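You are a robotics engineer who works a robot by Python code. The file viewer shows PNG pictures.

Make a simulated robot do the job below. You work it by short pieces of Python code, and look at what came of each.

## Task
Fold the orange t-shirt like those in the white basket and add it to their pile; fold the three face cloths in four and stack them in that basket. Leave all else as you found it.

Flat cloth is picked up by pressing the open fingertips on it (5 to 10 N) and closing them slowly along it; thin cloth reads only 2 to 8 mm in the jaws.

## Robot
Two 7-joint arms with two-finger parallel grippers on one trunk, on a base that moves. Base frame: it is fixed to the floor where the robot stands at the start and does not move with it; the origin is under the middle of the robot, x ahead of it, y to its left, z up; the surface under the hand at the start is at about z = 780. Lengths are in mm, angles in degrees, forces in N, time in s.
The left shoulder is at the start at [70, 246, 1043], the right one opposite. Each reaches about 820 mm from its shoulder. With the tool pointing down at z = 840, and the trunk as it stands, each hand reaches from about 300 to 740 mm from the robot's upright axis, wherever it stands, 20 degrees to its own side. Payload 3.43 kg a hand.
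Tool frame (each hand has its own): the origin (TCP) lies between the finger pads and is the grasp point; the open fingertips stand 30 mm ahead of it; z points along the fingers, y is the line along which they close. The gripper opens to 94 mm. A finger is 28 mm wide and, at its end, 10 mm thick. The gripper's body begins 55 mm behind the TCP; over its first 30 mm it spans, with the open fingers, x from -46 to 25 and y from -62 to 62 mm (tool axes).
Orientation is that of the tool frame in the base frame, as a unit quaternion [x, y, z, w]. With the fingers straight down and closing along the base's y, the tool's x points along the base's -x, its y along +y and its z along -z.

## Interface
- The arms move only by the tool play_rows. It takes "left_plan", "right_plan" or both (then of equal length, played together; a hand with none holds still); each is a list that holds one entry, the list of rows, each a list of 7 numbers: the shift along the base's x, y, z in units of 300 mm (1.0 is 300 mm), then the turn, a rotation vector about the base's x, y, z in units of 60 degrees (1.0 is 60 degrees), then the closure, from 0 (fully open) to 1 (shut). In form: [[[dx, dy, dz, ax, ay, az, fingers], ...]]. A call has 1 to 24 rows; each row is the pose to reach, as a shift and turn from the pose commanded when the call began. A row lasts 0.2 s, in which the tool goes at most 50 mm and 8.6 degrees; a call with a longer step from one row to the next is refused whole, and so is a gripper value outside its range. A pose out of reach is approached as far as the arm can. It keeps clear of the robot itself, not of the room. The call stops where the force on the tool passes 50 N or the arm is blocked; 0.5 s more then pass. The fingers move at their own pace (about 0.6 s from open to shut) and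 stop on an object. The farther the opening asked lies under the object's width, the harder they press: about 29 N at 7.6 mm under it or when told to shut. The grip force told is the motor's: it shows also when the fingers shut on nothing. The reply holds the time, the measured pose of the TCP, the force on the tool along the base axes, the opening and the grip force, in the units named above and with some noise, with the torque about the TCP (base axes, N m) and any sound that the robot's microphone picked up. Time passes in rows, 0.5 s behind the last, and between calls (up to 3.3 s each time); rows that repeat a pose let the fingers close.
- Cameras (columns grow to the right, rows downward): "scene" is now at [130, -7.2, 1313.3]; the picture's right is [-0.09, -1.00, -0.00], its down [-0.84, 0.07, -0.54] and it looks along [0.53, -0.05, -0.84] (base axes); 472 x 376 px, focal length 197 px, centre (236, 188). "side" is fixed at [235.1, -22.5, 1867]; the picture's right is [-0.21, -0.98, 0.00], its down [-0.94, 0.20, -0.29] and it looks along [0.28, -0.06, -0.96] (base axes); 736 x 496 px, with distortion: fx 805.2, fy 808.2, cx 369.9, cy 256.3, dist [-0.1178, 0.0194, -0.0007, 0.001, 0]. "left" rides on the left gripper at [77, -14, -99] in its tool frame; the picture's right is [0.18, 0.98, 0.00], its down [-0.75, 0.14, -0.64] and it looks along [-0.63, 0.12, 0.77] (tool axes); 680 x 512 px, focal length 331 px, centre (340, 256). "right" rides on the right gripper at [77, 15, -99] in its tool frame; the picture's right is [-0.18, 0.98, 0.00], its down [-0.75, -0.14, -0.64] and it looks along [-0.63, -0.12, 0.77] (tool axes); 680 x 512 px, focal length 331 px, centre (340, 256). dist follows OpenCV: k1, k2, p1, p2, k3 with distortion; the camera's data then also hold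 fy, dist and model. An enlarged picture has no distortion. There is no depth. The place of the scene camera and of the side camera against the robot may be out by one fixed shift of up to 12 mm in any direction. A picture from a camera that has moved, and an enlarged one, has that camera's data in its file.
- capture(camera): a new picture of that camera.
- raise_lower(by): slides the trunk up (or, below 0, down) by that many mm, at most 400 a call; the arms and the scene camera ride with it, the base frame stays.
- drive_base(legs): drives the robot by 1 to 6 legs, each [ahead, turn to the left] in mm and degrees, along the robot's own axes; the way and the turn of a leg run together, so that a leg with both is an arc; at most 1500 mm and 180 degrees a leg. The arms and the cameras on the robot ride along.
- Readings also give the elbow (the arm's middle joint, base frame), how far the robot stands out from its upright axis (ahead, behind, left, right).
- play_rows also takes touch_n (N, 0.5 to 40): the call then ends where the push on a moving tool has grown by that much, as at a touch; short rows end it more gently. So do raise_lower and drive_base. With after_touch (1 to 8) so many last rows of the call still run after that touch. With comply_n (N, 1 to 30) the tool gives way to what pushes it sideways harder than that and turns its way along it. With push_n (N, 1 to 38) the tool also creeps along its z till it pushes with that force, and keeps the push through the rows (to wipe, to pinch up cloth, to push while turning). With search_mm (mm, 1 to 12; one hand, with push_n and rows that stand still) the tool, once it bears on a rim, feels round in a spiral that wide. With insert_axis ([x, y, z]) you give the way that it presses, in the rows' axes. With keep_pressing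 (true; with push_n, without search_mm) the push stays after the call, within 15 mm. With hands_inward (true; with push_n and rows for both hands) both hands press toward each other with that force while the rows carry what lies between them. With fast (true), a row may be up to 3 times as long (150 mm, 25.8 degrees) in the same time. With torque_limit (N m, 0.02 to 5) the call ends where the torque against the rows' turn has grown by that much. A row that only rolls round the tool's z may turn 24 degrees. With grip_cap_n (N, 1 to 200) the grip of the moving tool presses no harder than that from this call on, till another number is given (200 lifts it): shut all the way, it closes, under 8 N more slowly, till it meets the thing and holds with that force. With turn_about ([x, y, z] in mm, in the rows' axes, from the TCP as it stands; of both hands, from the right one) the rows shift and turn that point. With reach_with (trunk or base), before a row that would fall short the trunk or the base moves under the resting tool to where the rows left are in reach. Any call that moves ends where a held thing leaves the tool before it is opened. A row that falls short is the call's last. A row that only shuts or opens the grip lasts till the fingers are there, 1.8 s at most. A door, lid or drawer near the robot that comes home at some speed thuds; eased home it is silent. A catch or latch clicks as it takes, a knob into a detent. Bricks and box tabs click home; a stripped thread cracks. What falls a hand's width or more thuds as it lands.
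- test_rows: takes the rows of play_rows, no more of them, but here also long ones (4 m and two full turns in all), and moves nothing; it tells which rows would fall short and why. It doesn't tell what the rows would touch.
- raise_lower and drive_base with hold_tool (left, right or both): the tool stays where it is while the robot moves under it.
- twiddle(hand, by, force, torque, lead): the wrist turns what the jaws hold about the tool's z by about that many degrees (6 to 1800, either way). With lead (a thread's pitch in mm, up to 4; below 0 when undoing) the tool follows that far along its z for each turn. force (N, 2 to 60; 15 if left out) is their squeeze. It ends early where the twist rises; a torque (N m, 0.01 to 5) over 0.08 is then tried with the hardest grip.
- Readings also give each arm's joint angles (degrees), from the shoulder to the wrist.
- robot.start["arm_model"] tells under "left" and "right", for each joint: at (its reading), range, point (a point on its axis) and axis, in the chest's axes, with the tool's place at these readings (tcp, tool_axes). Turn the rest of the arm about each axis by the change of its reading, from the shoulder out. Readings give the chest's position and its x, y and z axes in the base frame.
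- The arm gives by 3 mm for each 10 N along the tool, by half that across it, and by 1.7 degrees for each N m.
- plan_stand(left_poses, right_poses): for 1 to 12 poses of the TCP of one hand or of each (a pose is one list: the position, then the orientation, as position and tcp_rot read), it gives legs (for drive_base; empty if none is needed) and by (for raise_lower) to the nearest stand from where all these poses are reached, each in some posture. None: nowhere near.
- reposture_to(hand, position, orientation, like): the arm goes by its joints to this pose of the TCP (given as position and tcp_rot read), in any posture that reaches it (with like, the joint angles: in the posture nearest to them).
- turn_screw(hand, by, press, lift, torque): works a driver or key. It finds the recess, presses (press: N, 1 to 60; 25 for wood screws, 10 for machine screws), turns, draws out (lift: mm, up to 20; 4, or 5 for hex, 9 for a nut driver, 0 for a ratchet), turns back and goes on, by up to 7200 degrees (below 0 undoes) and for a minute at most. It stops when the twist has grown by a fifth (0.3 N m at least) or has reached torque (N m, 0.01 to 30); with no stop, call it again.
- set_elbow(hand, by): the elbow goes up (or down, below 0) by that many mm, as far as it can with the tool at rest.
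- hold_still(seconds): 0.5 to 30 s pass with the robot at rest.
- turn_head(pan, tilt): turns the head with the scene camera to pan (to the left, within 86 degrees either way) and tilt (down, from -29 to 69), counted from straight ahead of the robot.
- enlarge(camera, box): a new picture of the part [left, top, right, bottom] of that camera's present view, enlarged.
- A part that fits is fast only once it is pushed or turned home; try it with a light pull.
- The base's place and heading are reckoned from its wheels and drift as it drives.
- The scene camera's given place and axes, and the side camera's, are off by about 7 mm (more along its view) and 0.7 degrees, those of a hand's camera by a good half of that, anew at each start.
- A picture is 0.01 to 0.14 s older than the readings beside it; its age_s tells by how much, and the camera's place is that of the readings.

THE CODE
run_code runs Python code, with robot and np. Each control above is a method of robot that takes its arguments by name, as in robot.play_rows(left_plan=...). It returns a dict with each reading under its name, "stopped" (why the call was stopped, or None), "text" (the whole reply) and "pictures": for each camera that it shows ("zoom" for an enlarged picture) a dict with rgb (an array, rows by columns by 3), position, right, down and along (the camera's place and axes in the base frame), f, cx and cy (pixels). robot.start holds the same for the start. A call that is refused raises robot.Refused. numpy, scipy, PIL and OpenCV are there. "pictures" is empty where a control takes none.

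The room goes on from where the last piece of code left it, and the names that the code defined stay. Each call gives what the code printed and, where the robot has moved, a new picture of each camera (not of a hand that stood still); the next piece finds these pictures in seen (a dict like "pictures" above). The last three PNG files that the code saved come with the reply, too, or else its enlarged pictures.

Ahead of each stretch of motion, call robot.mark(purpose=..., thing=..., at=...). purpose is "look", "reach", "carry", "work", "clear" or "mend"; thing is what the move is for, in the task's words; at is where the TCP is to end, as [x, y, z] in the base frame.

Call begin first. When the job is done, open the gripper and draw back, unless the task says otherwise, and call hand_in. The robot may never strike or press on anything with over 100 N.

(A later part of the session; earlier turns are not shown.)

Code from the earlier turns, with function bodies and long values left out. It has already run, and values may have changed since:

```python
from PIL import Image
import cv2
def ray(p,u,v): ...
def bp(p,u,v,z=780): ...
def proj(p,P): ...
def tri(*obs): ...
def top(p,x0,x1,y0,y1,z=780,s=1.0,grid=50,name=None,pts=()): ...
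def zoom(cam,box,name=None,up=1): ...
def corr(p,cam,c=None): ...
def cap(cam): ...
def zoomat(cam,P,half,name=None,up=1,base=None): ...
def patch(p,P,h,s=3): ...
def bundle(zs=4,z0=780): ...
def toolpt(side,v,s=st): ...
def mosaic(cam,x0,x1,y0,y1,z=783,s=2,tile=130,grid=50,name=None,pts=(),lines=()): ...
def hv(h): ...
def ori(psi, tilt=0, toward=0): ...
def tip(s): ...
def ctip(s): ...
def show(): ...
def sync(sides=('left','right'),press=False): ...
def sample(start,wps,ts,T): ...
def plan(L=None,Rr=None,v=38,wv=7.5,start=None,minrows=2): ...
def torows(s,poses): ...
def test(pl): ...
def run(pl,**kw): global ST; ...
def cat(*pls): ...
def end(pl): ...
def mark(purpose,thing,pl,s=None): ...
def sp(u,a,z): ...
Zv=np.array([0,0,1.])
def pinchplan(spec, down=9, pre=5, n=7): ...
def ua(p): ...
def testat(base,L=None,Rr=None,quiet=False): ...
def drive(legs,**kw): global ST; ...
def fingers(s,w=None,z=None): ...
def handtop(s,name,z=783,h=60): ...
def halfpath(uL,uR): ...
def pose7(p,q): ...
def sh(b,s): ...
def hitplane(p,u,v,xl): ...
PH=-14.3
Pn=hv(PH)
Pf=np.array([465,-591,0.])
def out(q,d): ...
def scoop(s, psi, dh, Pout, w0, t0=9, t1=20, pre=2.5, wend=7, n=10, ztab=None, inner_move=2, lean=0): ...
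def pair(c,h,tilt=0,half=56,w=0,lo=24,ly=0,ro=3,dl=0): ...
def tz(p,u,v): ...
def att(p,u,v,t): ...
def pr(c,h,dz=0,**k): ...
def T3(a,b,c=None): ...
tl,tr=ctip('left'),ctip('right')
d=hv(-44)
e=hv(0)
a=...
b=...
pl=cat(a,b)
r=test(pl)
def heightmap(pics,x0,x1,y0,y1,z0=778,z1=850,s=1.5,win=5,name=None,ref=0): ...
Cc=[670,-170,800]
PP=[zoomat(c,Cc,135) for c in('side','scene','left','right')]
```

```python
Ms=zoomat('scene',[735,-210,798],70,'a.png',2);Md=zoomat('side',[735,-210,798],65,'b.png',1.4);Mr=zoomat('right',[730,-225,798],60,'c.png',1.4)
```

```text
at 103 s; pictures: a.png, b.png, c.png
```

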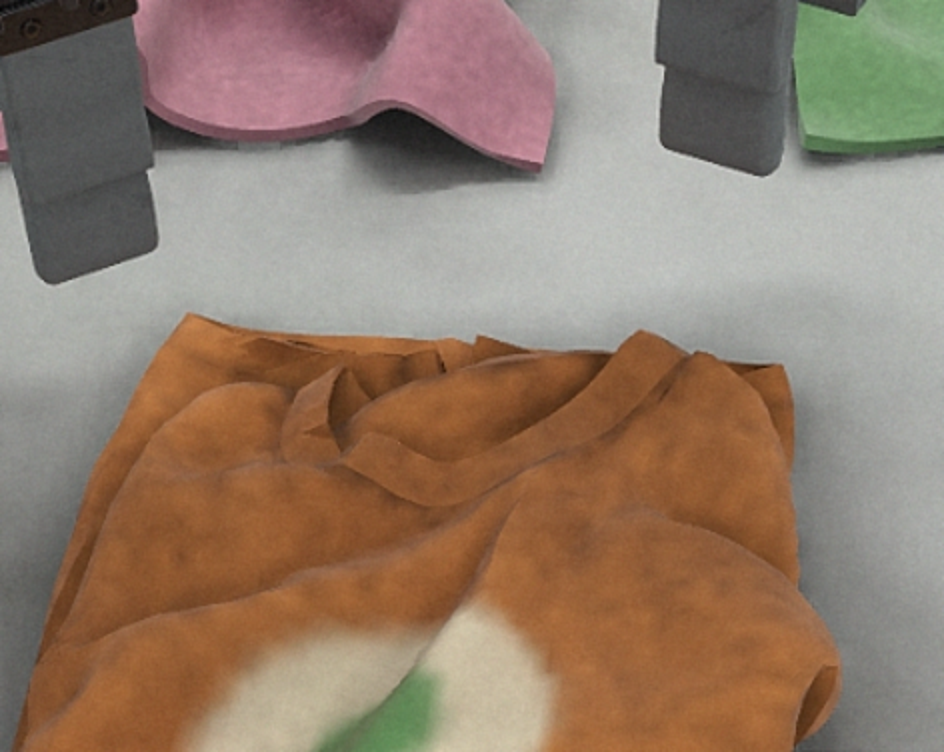

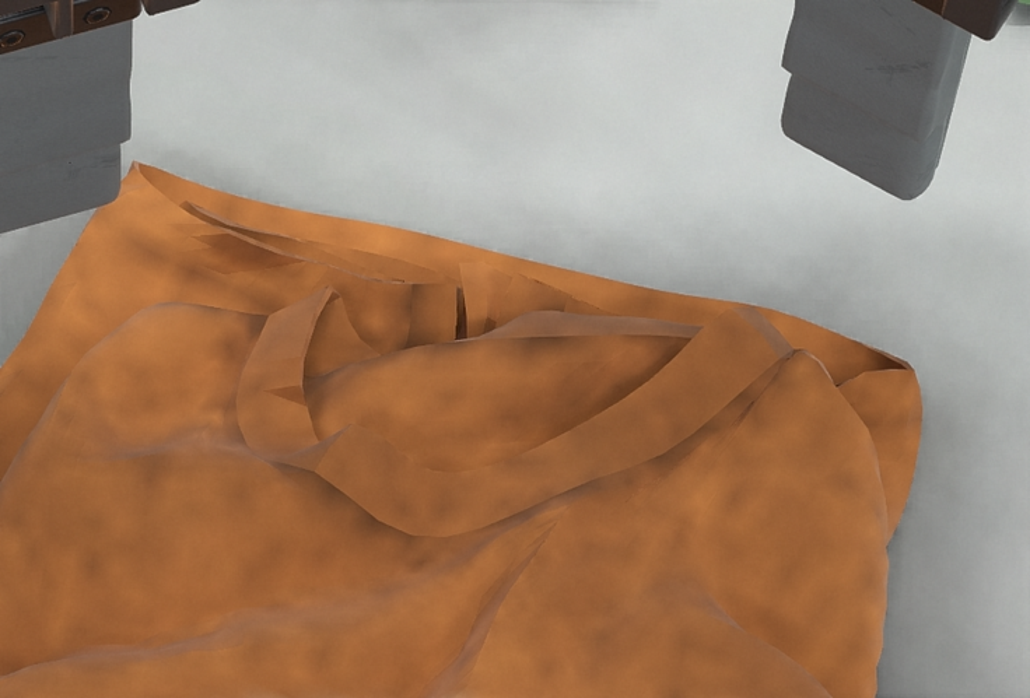

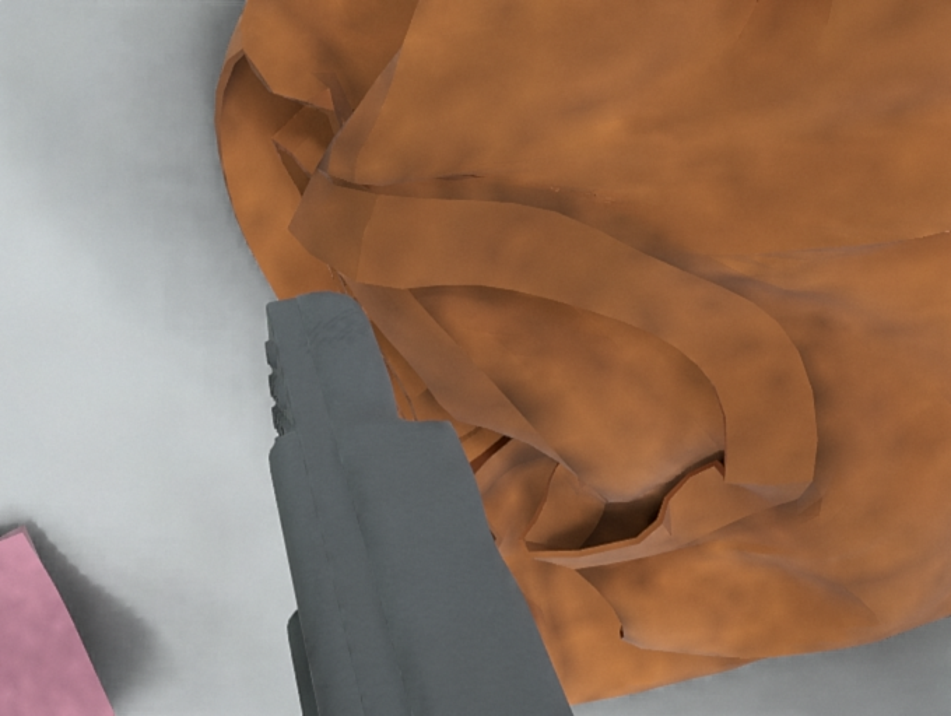

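```python
for n,v in dict(tipL=((338,367),(330,287),(527,548)),shL=((240,383),(160,305),(622,632)),tipR=((643,331),(742,305),(289,229)),baseR=((698,352),(793,349),(322,168)),hemR=((783,366),(910,367),(242,52)),flapR=(None,(838,385),(333,107))).items(): print(n,T3(*v))
sL=scoop('left',-95,-5,np.array([757,-154,0])+6*hv(-5),36,t0=25,t1=25,pre=0,wend=4,n=7,ztab=787)
sR=scoop('right',38,-52,np.array([723,-262,0])+7*hv(-52),36,t0=25,t1=25,pre=0,wend=4,n=7,ztab=792)
tp=lambda r_:r_[0]+r_[1].apply([0,0,30])
tx=testat((261,-39,-22),[(tp(sL[0]),sL[0][1],36),(tp(sL[-1])+[55,16,20],sL[0][1],0)],[(tp(sR[0]),sR[0][1],36),(tp(sR[-1])+[35,-10,20],sR[0][1],0)])
if 'every row' in tx:
    mark('mend','orange t-shirt',{'right':sR});drive([[80,-6]],hold_tool='both')
    pl=plan([(tp(sL[0])+[6,0,25],sL[0][1],36),(tp(sL[0]),None,36)],[(tp(sR[0])+[4,-5,25],sR[0][1],36),(tp(sR[0]),None,36)],v=20);r=test(pl)
    if 'every row' in r['text']: run(pl)
    zoomat('scene',[735,-210,798],80,'a.png',2);zoomat('left',tip('left'),55,'b.png',1.2);zoomat('right',tip('right'),55,'c.png',1.2)
```

```text
tipL (array([ 756.8, -180.9,  790.4]), [0.5, 1.4, 1.8])
shL (array([ 758.5, -151.7,  793.4]), [3.7, 4.1, 1.2])
tipR (array([ 737.5, -258.6,  789.2]), [3.1, 2.5, 5.1])
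baseR (array([ 723.4, -265.1,  795.7]), [1.5, 3.0, 2.7])
hemR (array([ 717.2, -285.9,  790.5]), [1.2, 2.4, 1.2])
flapR (array([ 715.3, -270.2,  793.6]), [1.7, 1.7])
(261, -39, -22) every row is in reach
t 106.1 stopped None base [263.1, -41.3, -21.9] chest z 1043.5
  left tip [ 782.8 -126.6  859.9] F [0.8, -0.4, -0.2] w 49.4 g 0.1 q [77.5, 32.1, 111.2, 95.2, -50.3, -133.5, 45.8]
  right tip [ 751.4 -296.4  861.2] F [-1.0, 0.5, -0.4] w 49.1 g 0.0 q [127.7, 7.2, 42.4, 80.5, -19.3, -76.7, -1.1]
7 rows: every row is in reach
t 107.9 stopped None base [263.1, -41.3, -21.9] chest z 1043.0
  left tip [ 746.7 -152.8  798. ] F [0.7, -0.2, 0.9] w 35.4 g 0.1 q [71.9, 22.7, 109.4, 75.2, -34.8, -135.7, 31.2]
  right tip [ 717.1 -254.2  802.9] F [-0.1, 0.9, -1.1] w 36.2 g 0.0 q [113.4, 9.2, 44.9, 72.1, -0.9, -85.7, -1.0]
   ["left joints allow a turn about the tool's z of: [220.0, -210.0]", "right joints allow a turn about the tool's z of: [200.0, -230.0]"]
at 109 s; pictures: scene, right, left, side, a.png, b.png, c.png
```

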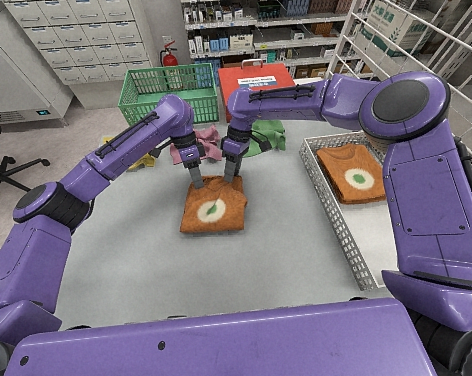

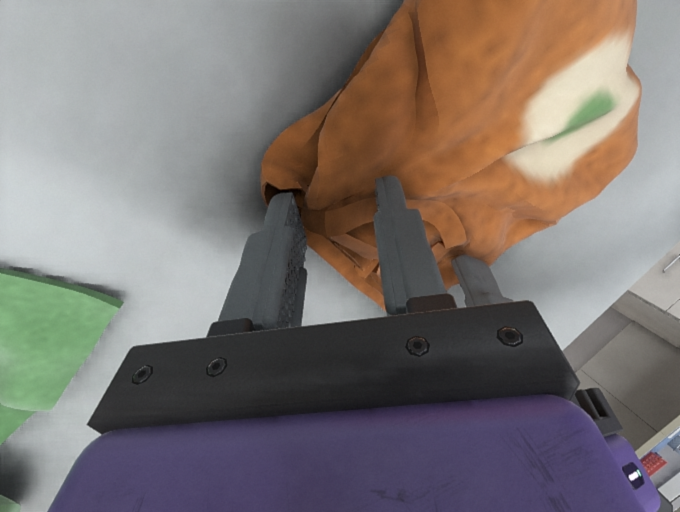

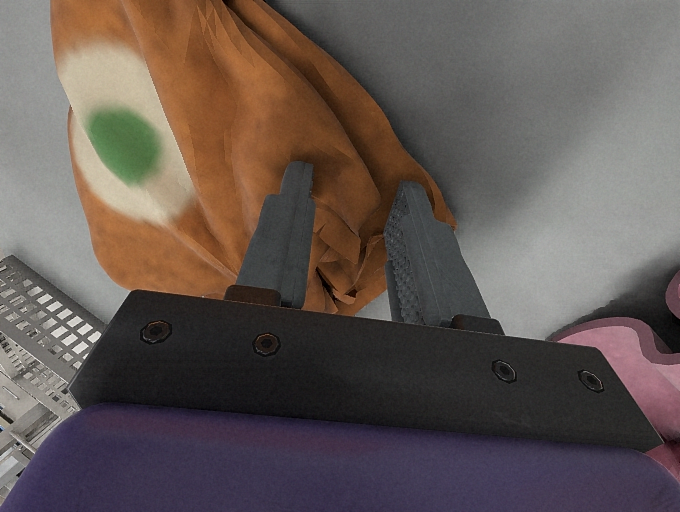

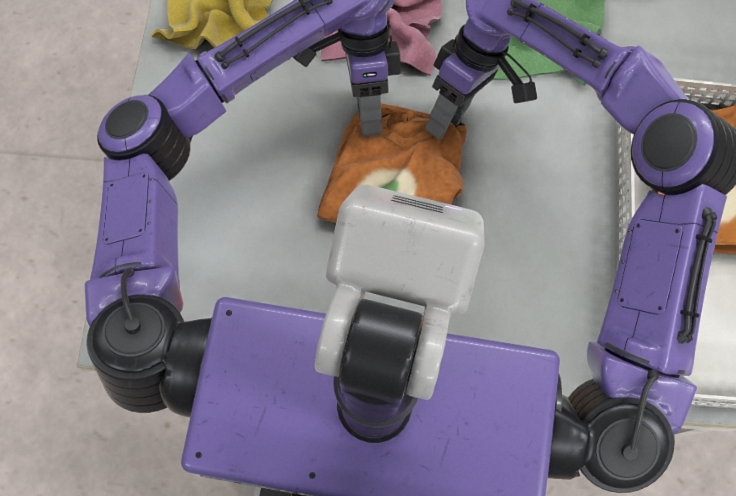

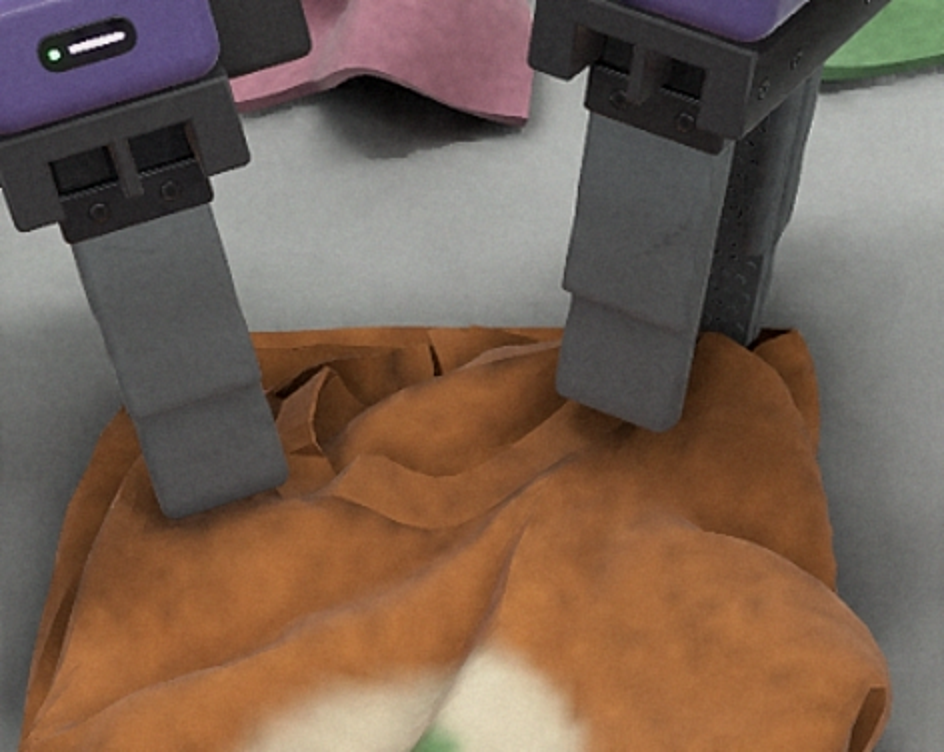

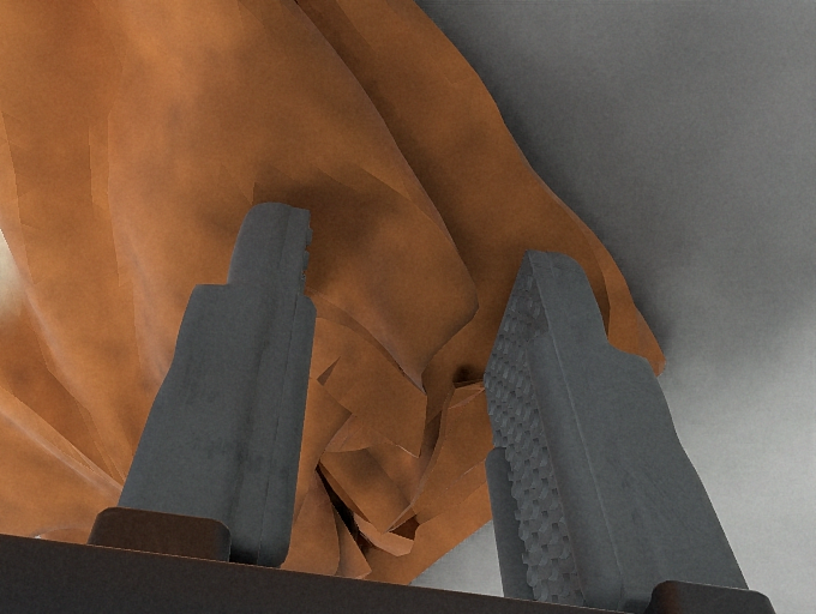

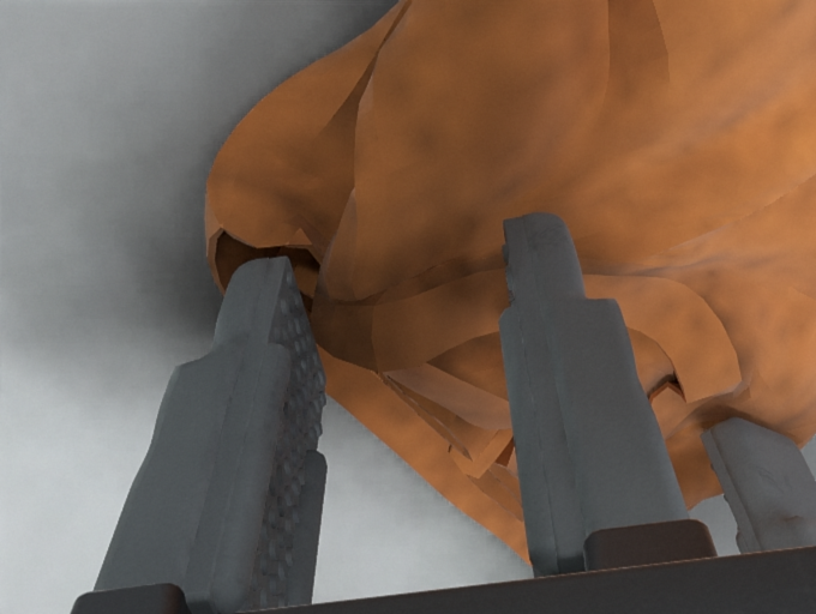

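```python
pl={'left':sL[1:]+[sL[-1]]*2,'right':sR[1:]+[sR[-1]]*2}
tl,tr=tp(sL[-1]),tp(sR[-1]);print(tl,tr)
b=plan([(tl+[6,2,12],None,0),(tl+[26,11,16],ori(-100,25,170),0)],[(tr+[4,-3,12],None,0),(tr+[15,-6,15],ori(42,25,132),0)],start=end(pl),v=9)
pl=cat(pl,b);r=test(pl)
if 'every row' in r['text']:
    mark('mend','orange t-shirt',pl);run(pl)
    zoomat('scene',[690,-185,798],115,'a.png',2);zoomat('left',tip('left'),65,'b.png',1.2);zoomat('right',tip('right'),65,'c.png',1.2)
```

```text
[ 734.3 -152.   791. ] [ 709.6 -244.8  796. ]
15 rows: every row is in reach
t 115.2 stopped None base [263.1, -41.3, -21.9] chest z 1043.8
  left tip [ 759.7 -140.9  807.4] F [0.2, -1.3, 0.5] w 3.4 g 21.2 q [73.9, 22.9, 108.6, 73.0, -31.3, -140.1, 27.9]
  right tip [ 724.5 -250.7  811.3] F [-0.5, 1.0, -1.3] w 3.8 g 21.6 q [112.4, 6.8, 45.7, 67.7, 0.9, -90.6, -2.4]
   ["left joints allow a turn about the tool's z of: [220.0, -220.0]", "right joints allow a turn about the tool's z of: [200.0, -230.0]"]
at 116 s; pictures: scene, right, left, side, a.png, b.png, c.png
```

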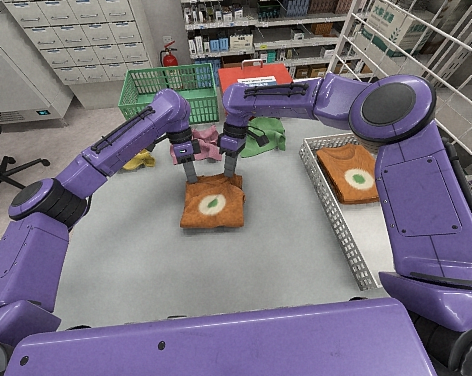

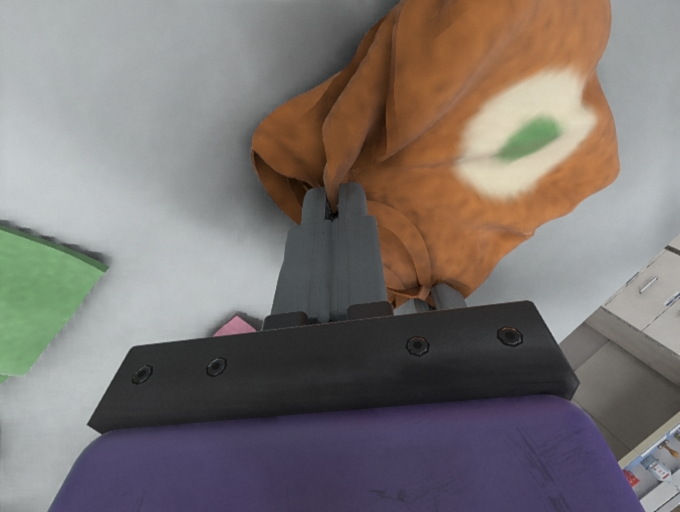

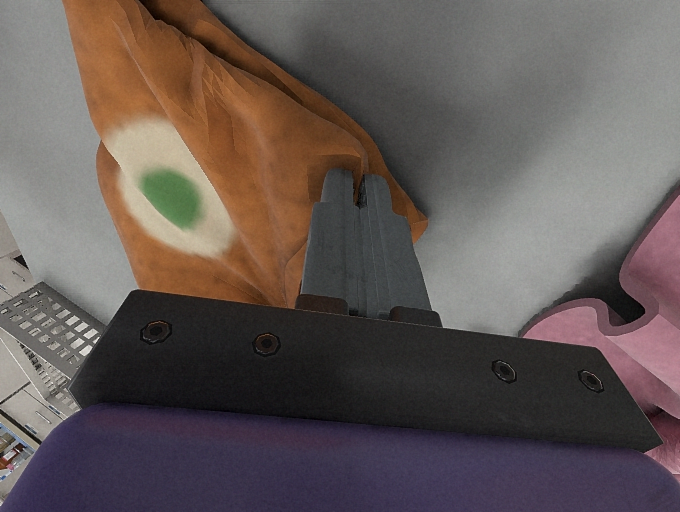

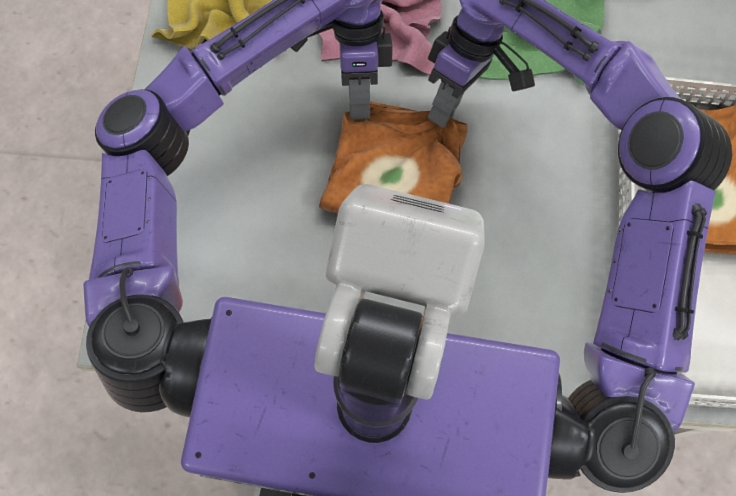

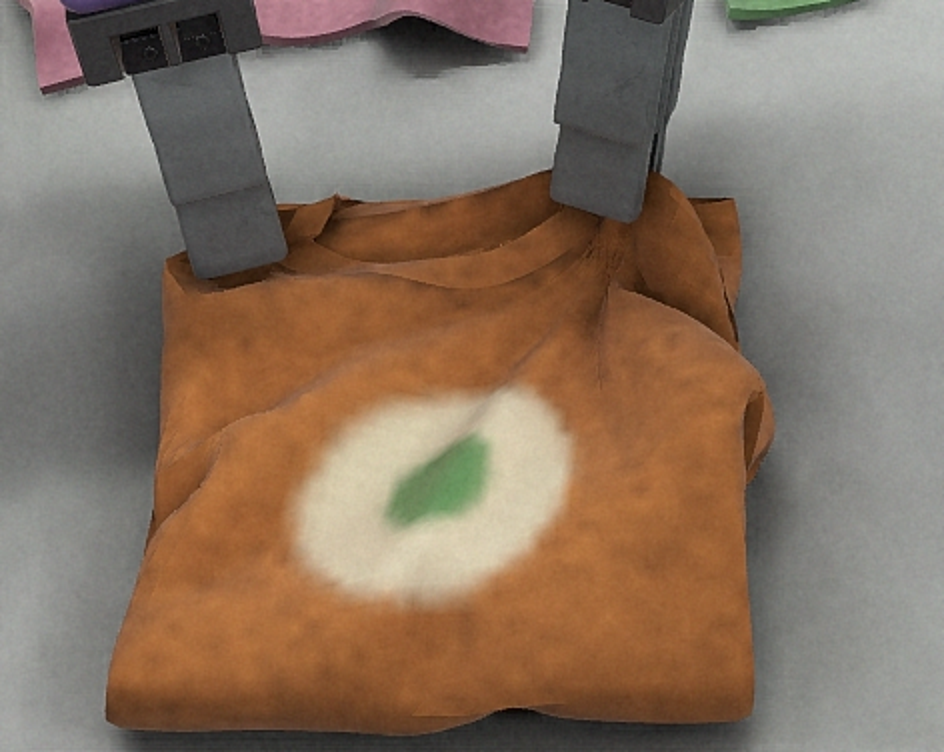

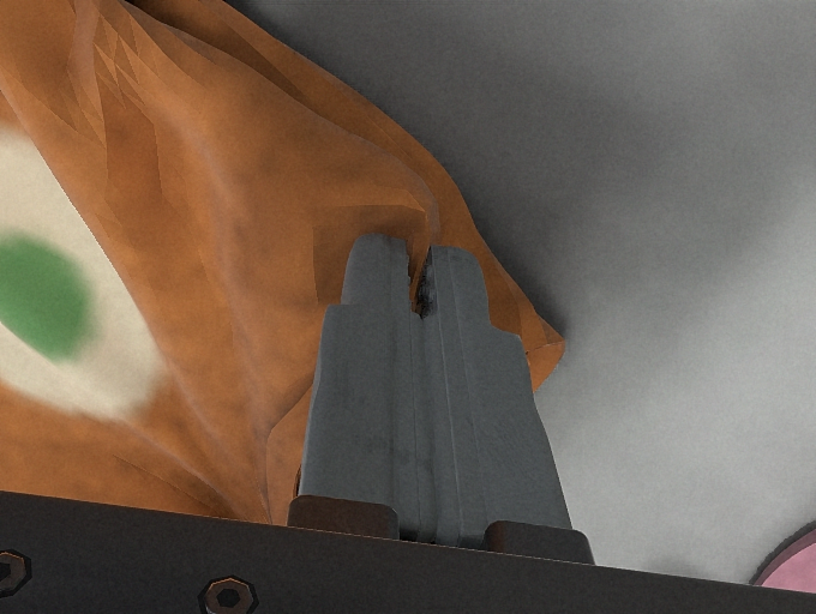

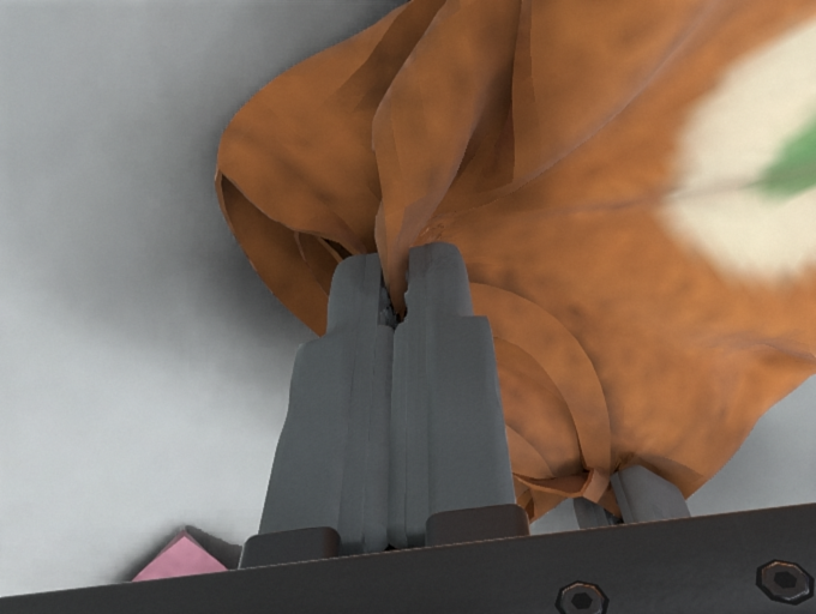

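```python
tl,tr=ctip('left'),ctip('right');d=hv(-24);e=hv(66)
pl=plan([(tl+18*d+2*e+4*Zv,None,0),(tl+36*d+3*e-8*Zv,ori(-102,25,168),0)],[(tr+15*d-5*e+2*Zv,None,0),(tr+29*d-9*e-10*Zv,ori(54,25,144),0)],v=9);r=test(pl)
if 'every row' in r['text']:
    mark('mend','orange t-shirt',pl);run(pl)
    zoomat('scene',[700,-185,798],115,'a.png',2);mosaic('scene',520,850,-340,0,z=805,s=2.6,name='b.png');zoomat('right',tip('right')+[-50,0,0],90,'c.png',1.2)
```

```text
7 rows: every row is in reach
t 117.4 stopped None base [263.1, -41.3, -21.9] chest z 1044.3
  left tip [ 793.9 -152.7  798.7] F [-0.3, -1.6, 0.7] w 3.4 g 21.1 q [77.1, 16.3, 105.4, 58.2, -32.9, -140.0, 17.6]
  right tip [ 747.1 -270.1  801.5] F [-0.1, 2.6, -0.1] w 3.8 g 21.9 q [105.0, 1.3, 46.9, 51.5, 3.0, -104.2, -10.9]
   ["left joints allow a turn about the tool's z of: [200.0, -210.0]", "right joints allow a turn about the tool's z of: [200.0, -210.0]"]
at 119 s; pictures: scene, right, left, side, a.png, b.png, c.png
```

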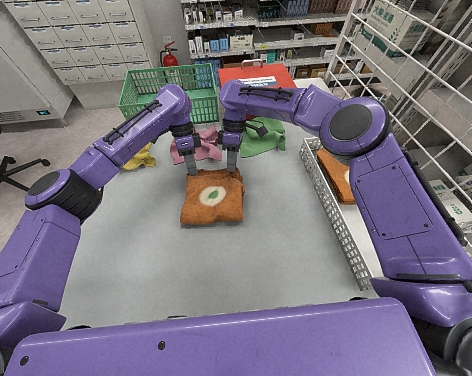

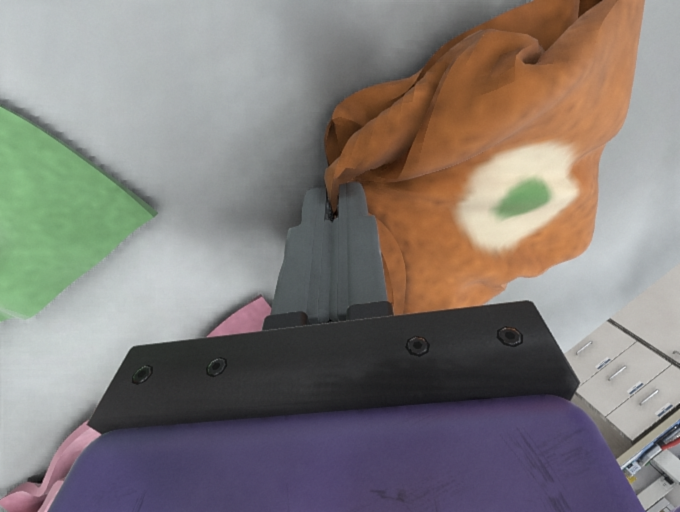

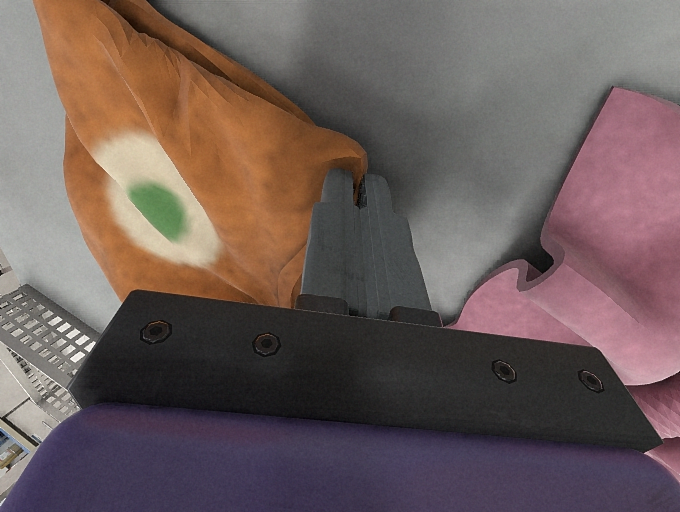

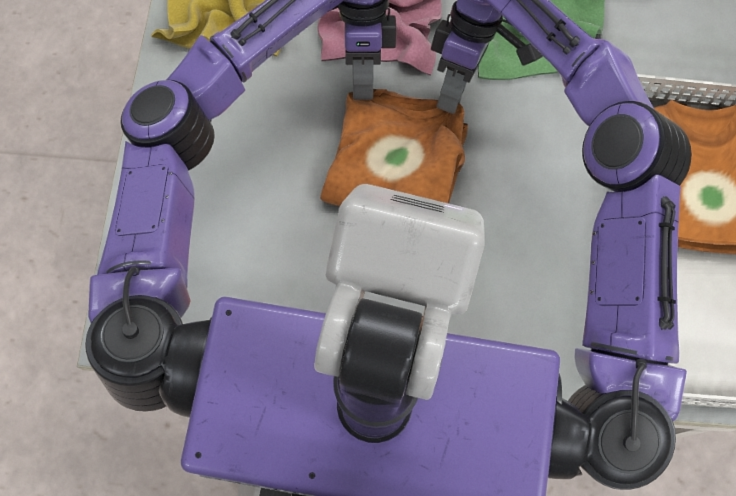

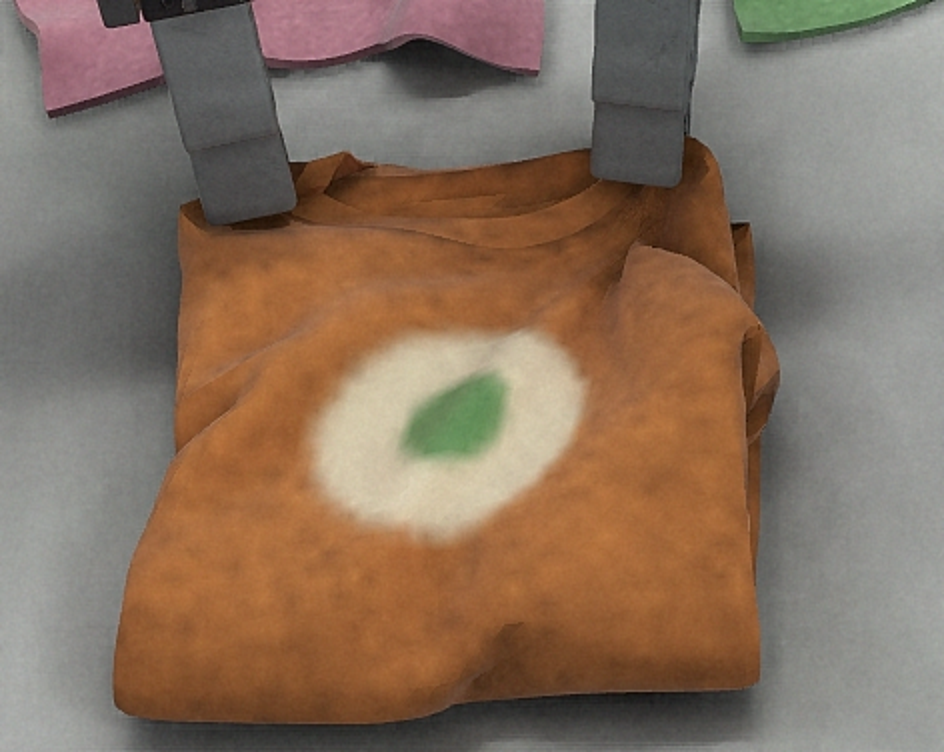

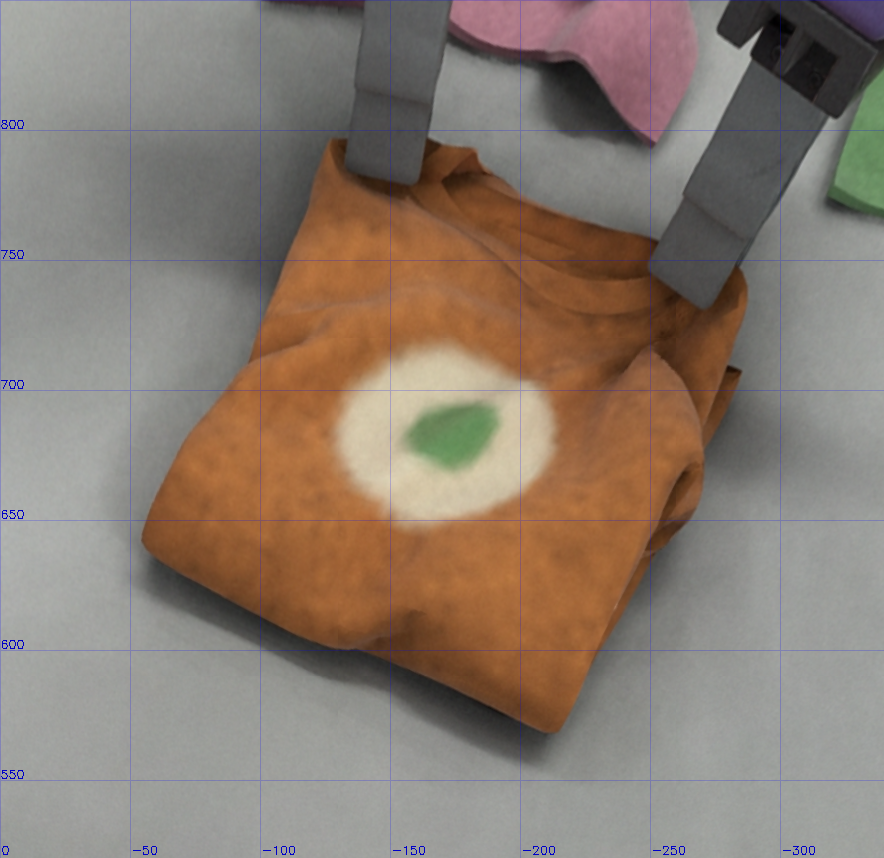

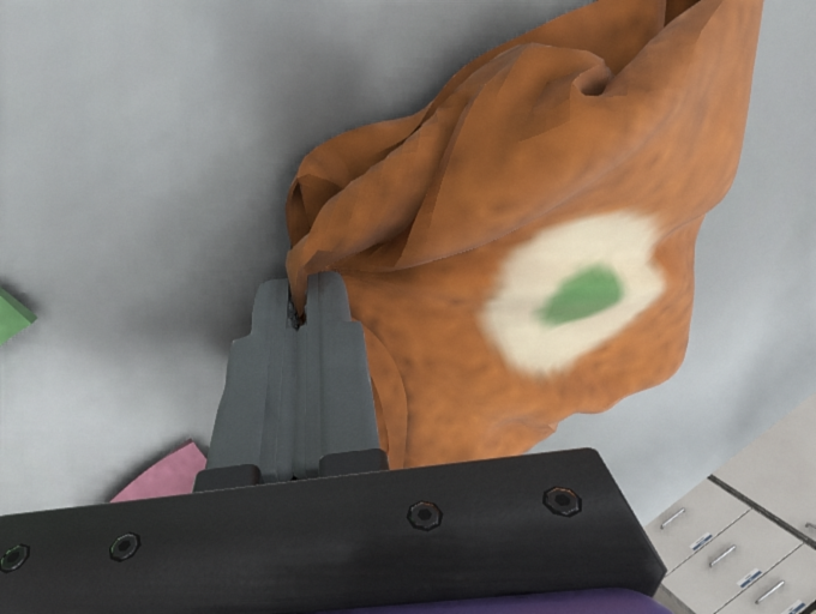

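```python
tl,tr=ctip('left'),ctip('right');d=hv(-12);e=hv(-8)
a=plan([(tl-5*Zv+[0,-2,0],None,0),(tl+13*d-4*Zv+[0,-2,0],ori(-102,14,168),30)],[(tr+[5,2,-7],ori(82,20,172),0),(tr+[5,2,-6]+13*e,ori(82,12,172),30)],v=9,wv=6)
b=plan([(tl+30*d-3*Zv,ori(-100,5,168),30),(tl+30*d+[-5,10,55],ori(-88),36)],[(tr+[5,2,-6]+28*e,ori(80,4,172),30),(tr+[0,-8,52]+28*e,ori(68),36)],v=16,start=end(a))
pl=cat(a,b);r=test(pl)
if 'every row' in r['text']:
    mark('clear','orange t-shirt',pl);run(pl)
    Ms=zoomat('scene',[700,-185,798],115,'a.png',2);mosaic('scene',520,850,-340,0,z=800,s=2.6,name='b.png');Mr=zoomat('right',[670,-250,800],90,'c.png',1.4)
```

```text
17 rows: every row is in reach
t 123.6 stopped None base [263.1, -41.3, -21.9] chest z 1042.7
  left tip [ 818.4 -148.9  853.8] F [0.6, -0.3, -0.1] w 36.0 g 0.1 q [80.8, 27.0, 107.6, 83.3, -54.2, -128.0, 33.6]
  right tip [ 775.1 -283.   853.2] F [0.3, 0.8, -1.2] w 34.2 g 0.1 q [120.9, 5.3, 47.8, 72.3, -22.4, -81.8, -20.2]
   ["left joints allow a turn about the tool's z of: [220.0, -210.0]", "right joints allow a turn about the tool's z of: [160.0, -200.0]"]
at 124 s; pictures: scene, right, left, side, a.png, b.png, c.png
```

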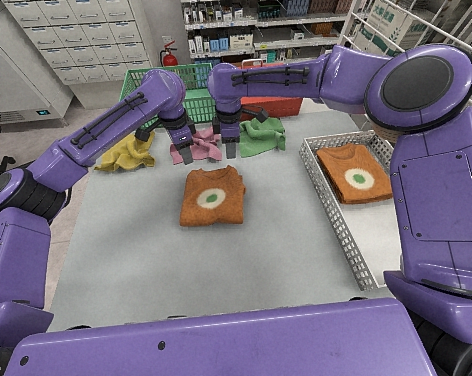

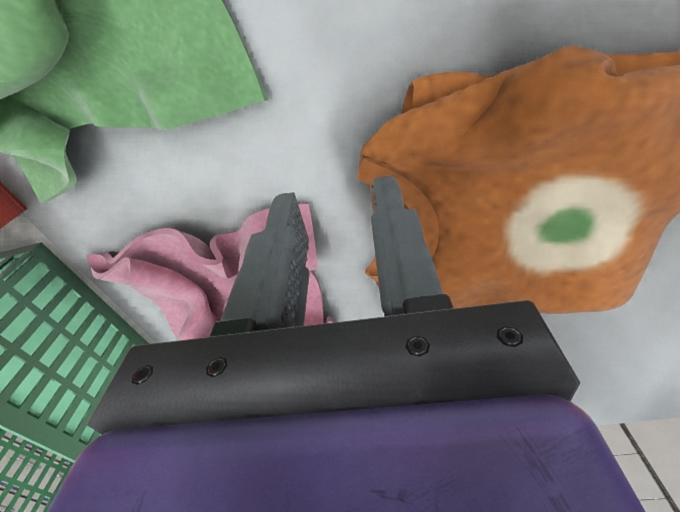

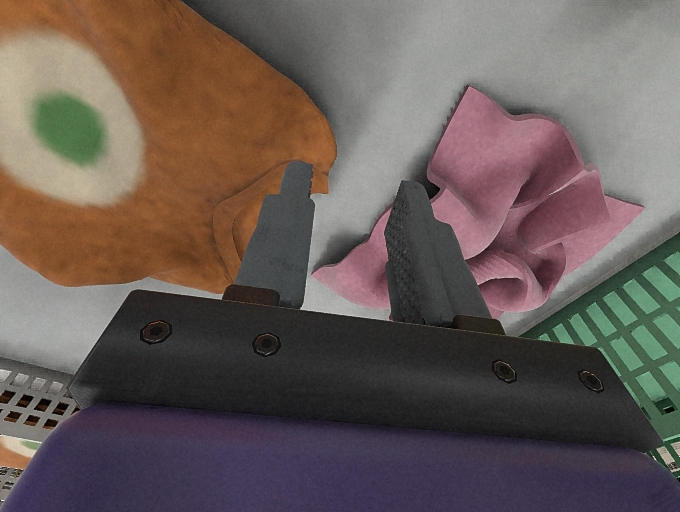

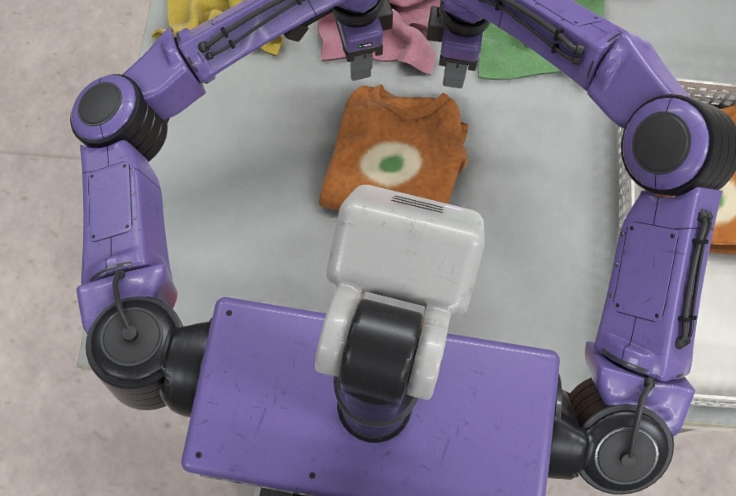

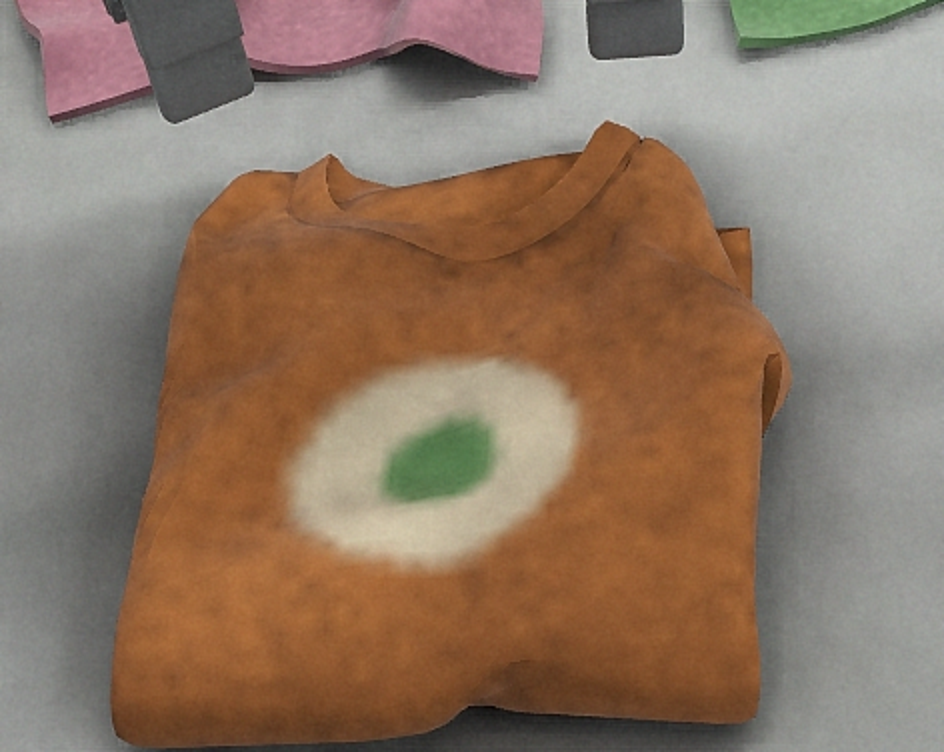

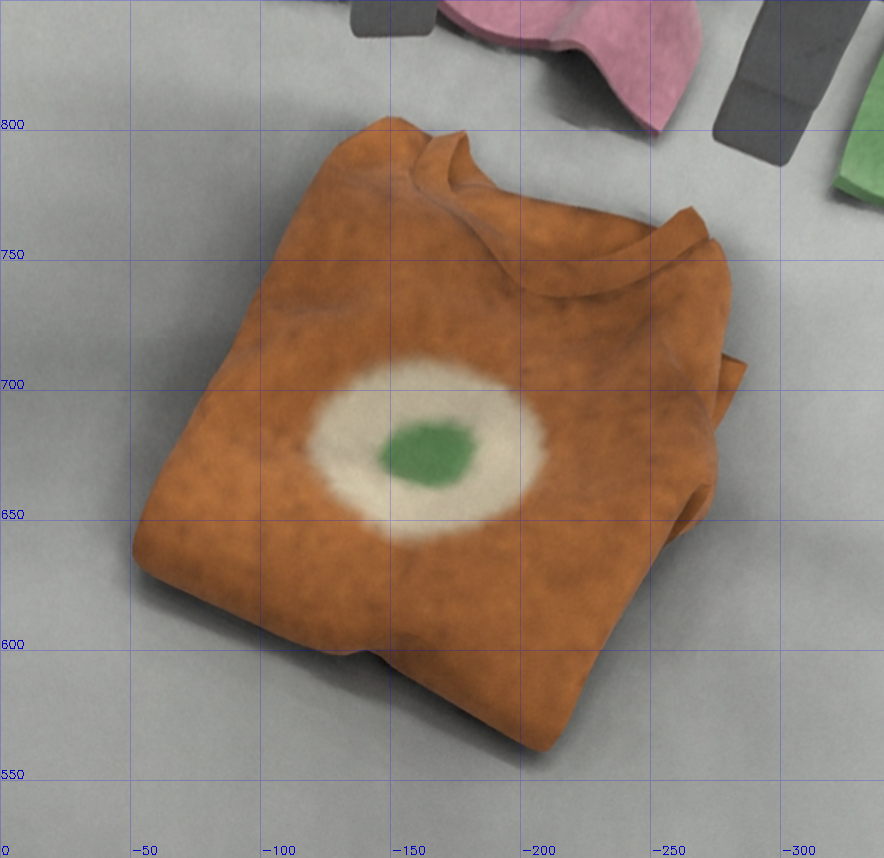

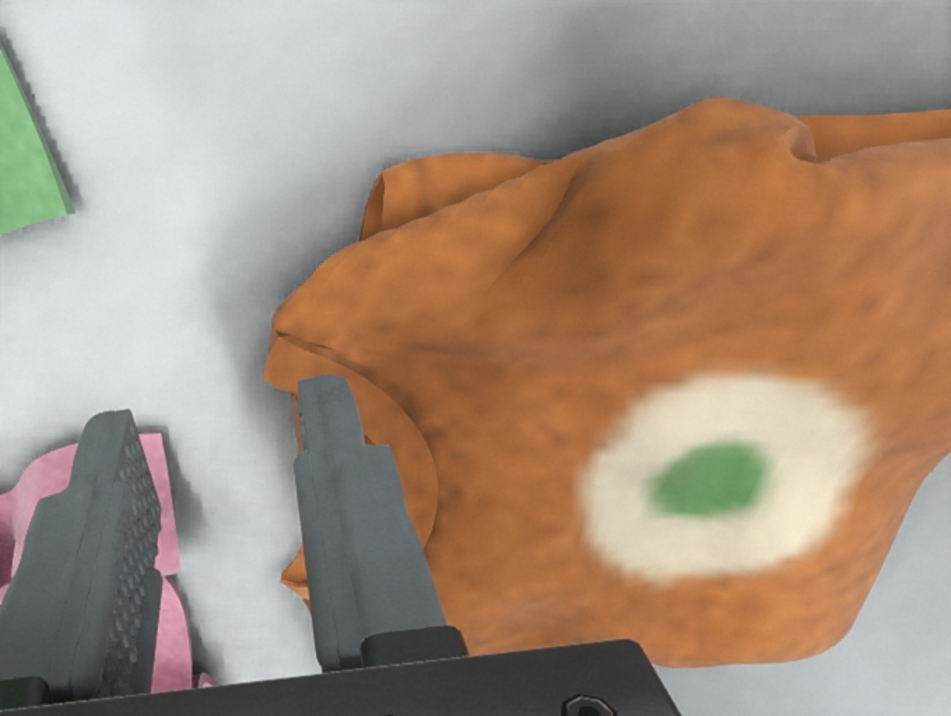

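```python
Fc=np.array([597,-131,0.]);Fn=hv(-25);Ft=hv(65)
sL=scoop('left',-25,65,Fc+125*Fn+99*Ft,60,t0=30,t1=25,pre=2.2,wend=8,n=10)
sR=scoop('right',-25,-115,Fc+125*Fn-105*Ft,64,t0=30,t1=25,pre=2.2,wend=8,n=10)
print(tp(sL[-1]),tp(sR[-1]))
a=plan([(tp(sL[0])+[25,-5,50],ori(-40,22,-115),60),(tp(sL[0])+8*Zv,sL[0][1],60)],[(tp(sR[0])+[20,-18,48],ori(-5,22,65),64),(tp(sR[0])+8*Zv,sR[0][1],64)],v=30)
r=test(cat(a,{'left':sL,'right':sR}))
def side2(c,h,half=48,tl=35,tr=5,pitch=0,w=0,extra=0):
    c=np.array(c,float)
    return (c+(half+extra)*hv(h+90),out(ori(h,tl,h-90),pitch),w),(c-(half+extra)*hv(h+90),out(ori(h,tr,h+90),pitch),w)
for h in(-36,-40,-44):
    W=[side2(np.array([263,-41,930])+480*hv(h+3),h+10),side2(Pf+100*Pn+930*Zv,PH),side2(Pf+125*Pn+822*Zv,PH),side2(Pf+125*Pn+826*Zv,PH,tl=15,tr=-5,extra=35)]
    testat((263,-41,h),[w[0] for w in W],[w[1] for w in W])
if 'every row' in r['text']:
    mark('reach','orange t-shirt',{'right':sR});run(a)
    zoomat('scene',[700,-185,798],115,'a.png',2);zoomat('left',tip('left'),65,'b.png',1.2);zoomat('right',tip('right'),65,'c.png',1.2)
```

```text
[ 732.5 -136.1  784. ] [ 687.  -233.9  784. ]
26 rows: every row is in reach
(263, -41, -36) left hand would fall short: row 4 (row 4: joint 2 at its end (1 is at the shoulder); short by 3.0 mm and 3.0 degrees; no clear posture reaches the last pose from here; it does with the base 100.0 mm ahead and 0.0 to the left; it does with the tool turned by [-21.0, -20.0, 5.0] degrees about the base axes; with reach_with the robot looks for a place from which the rows are in reach)
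(263, -41, -40) every row is in reach
(263, -41, -44) every row is in reach
t 127.3 stopped None base [263.1, -41.3, -21.9] chest z 1043.7
  left tip [ 741.  -117.3  806.2] F [0.9, 0.5, -0.3] w 60.2 g 0.0 q [63.2, 52.8, 113.6, 109.1, -58.6, -88.1, 73.0]
  right tip [ 677.7 -253.5  807.1] F [0.8, 1.1, 0.3] w 63.2 g 0.0 q [133.9, 22.6, 30.8, 111.7, -8.6, -30.6, 31.7]
   ["left joints allow a turn about the tool's z of: [250.0, -100.0]", "right joints allow a turn about the tool's z of: [190.0, -250.0]"]
at 127 s; pictures: scene, right, left, side, a.png, b.png, c.png
```

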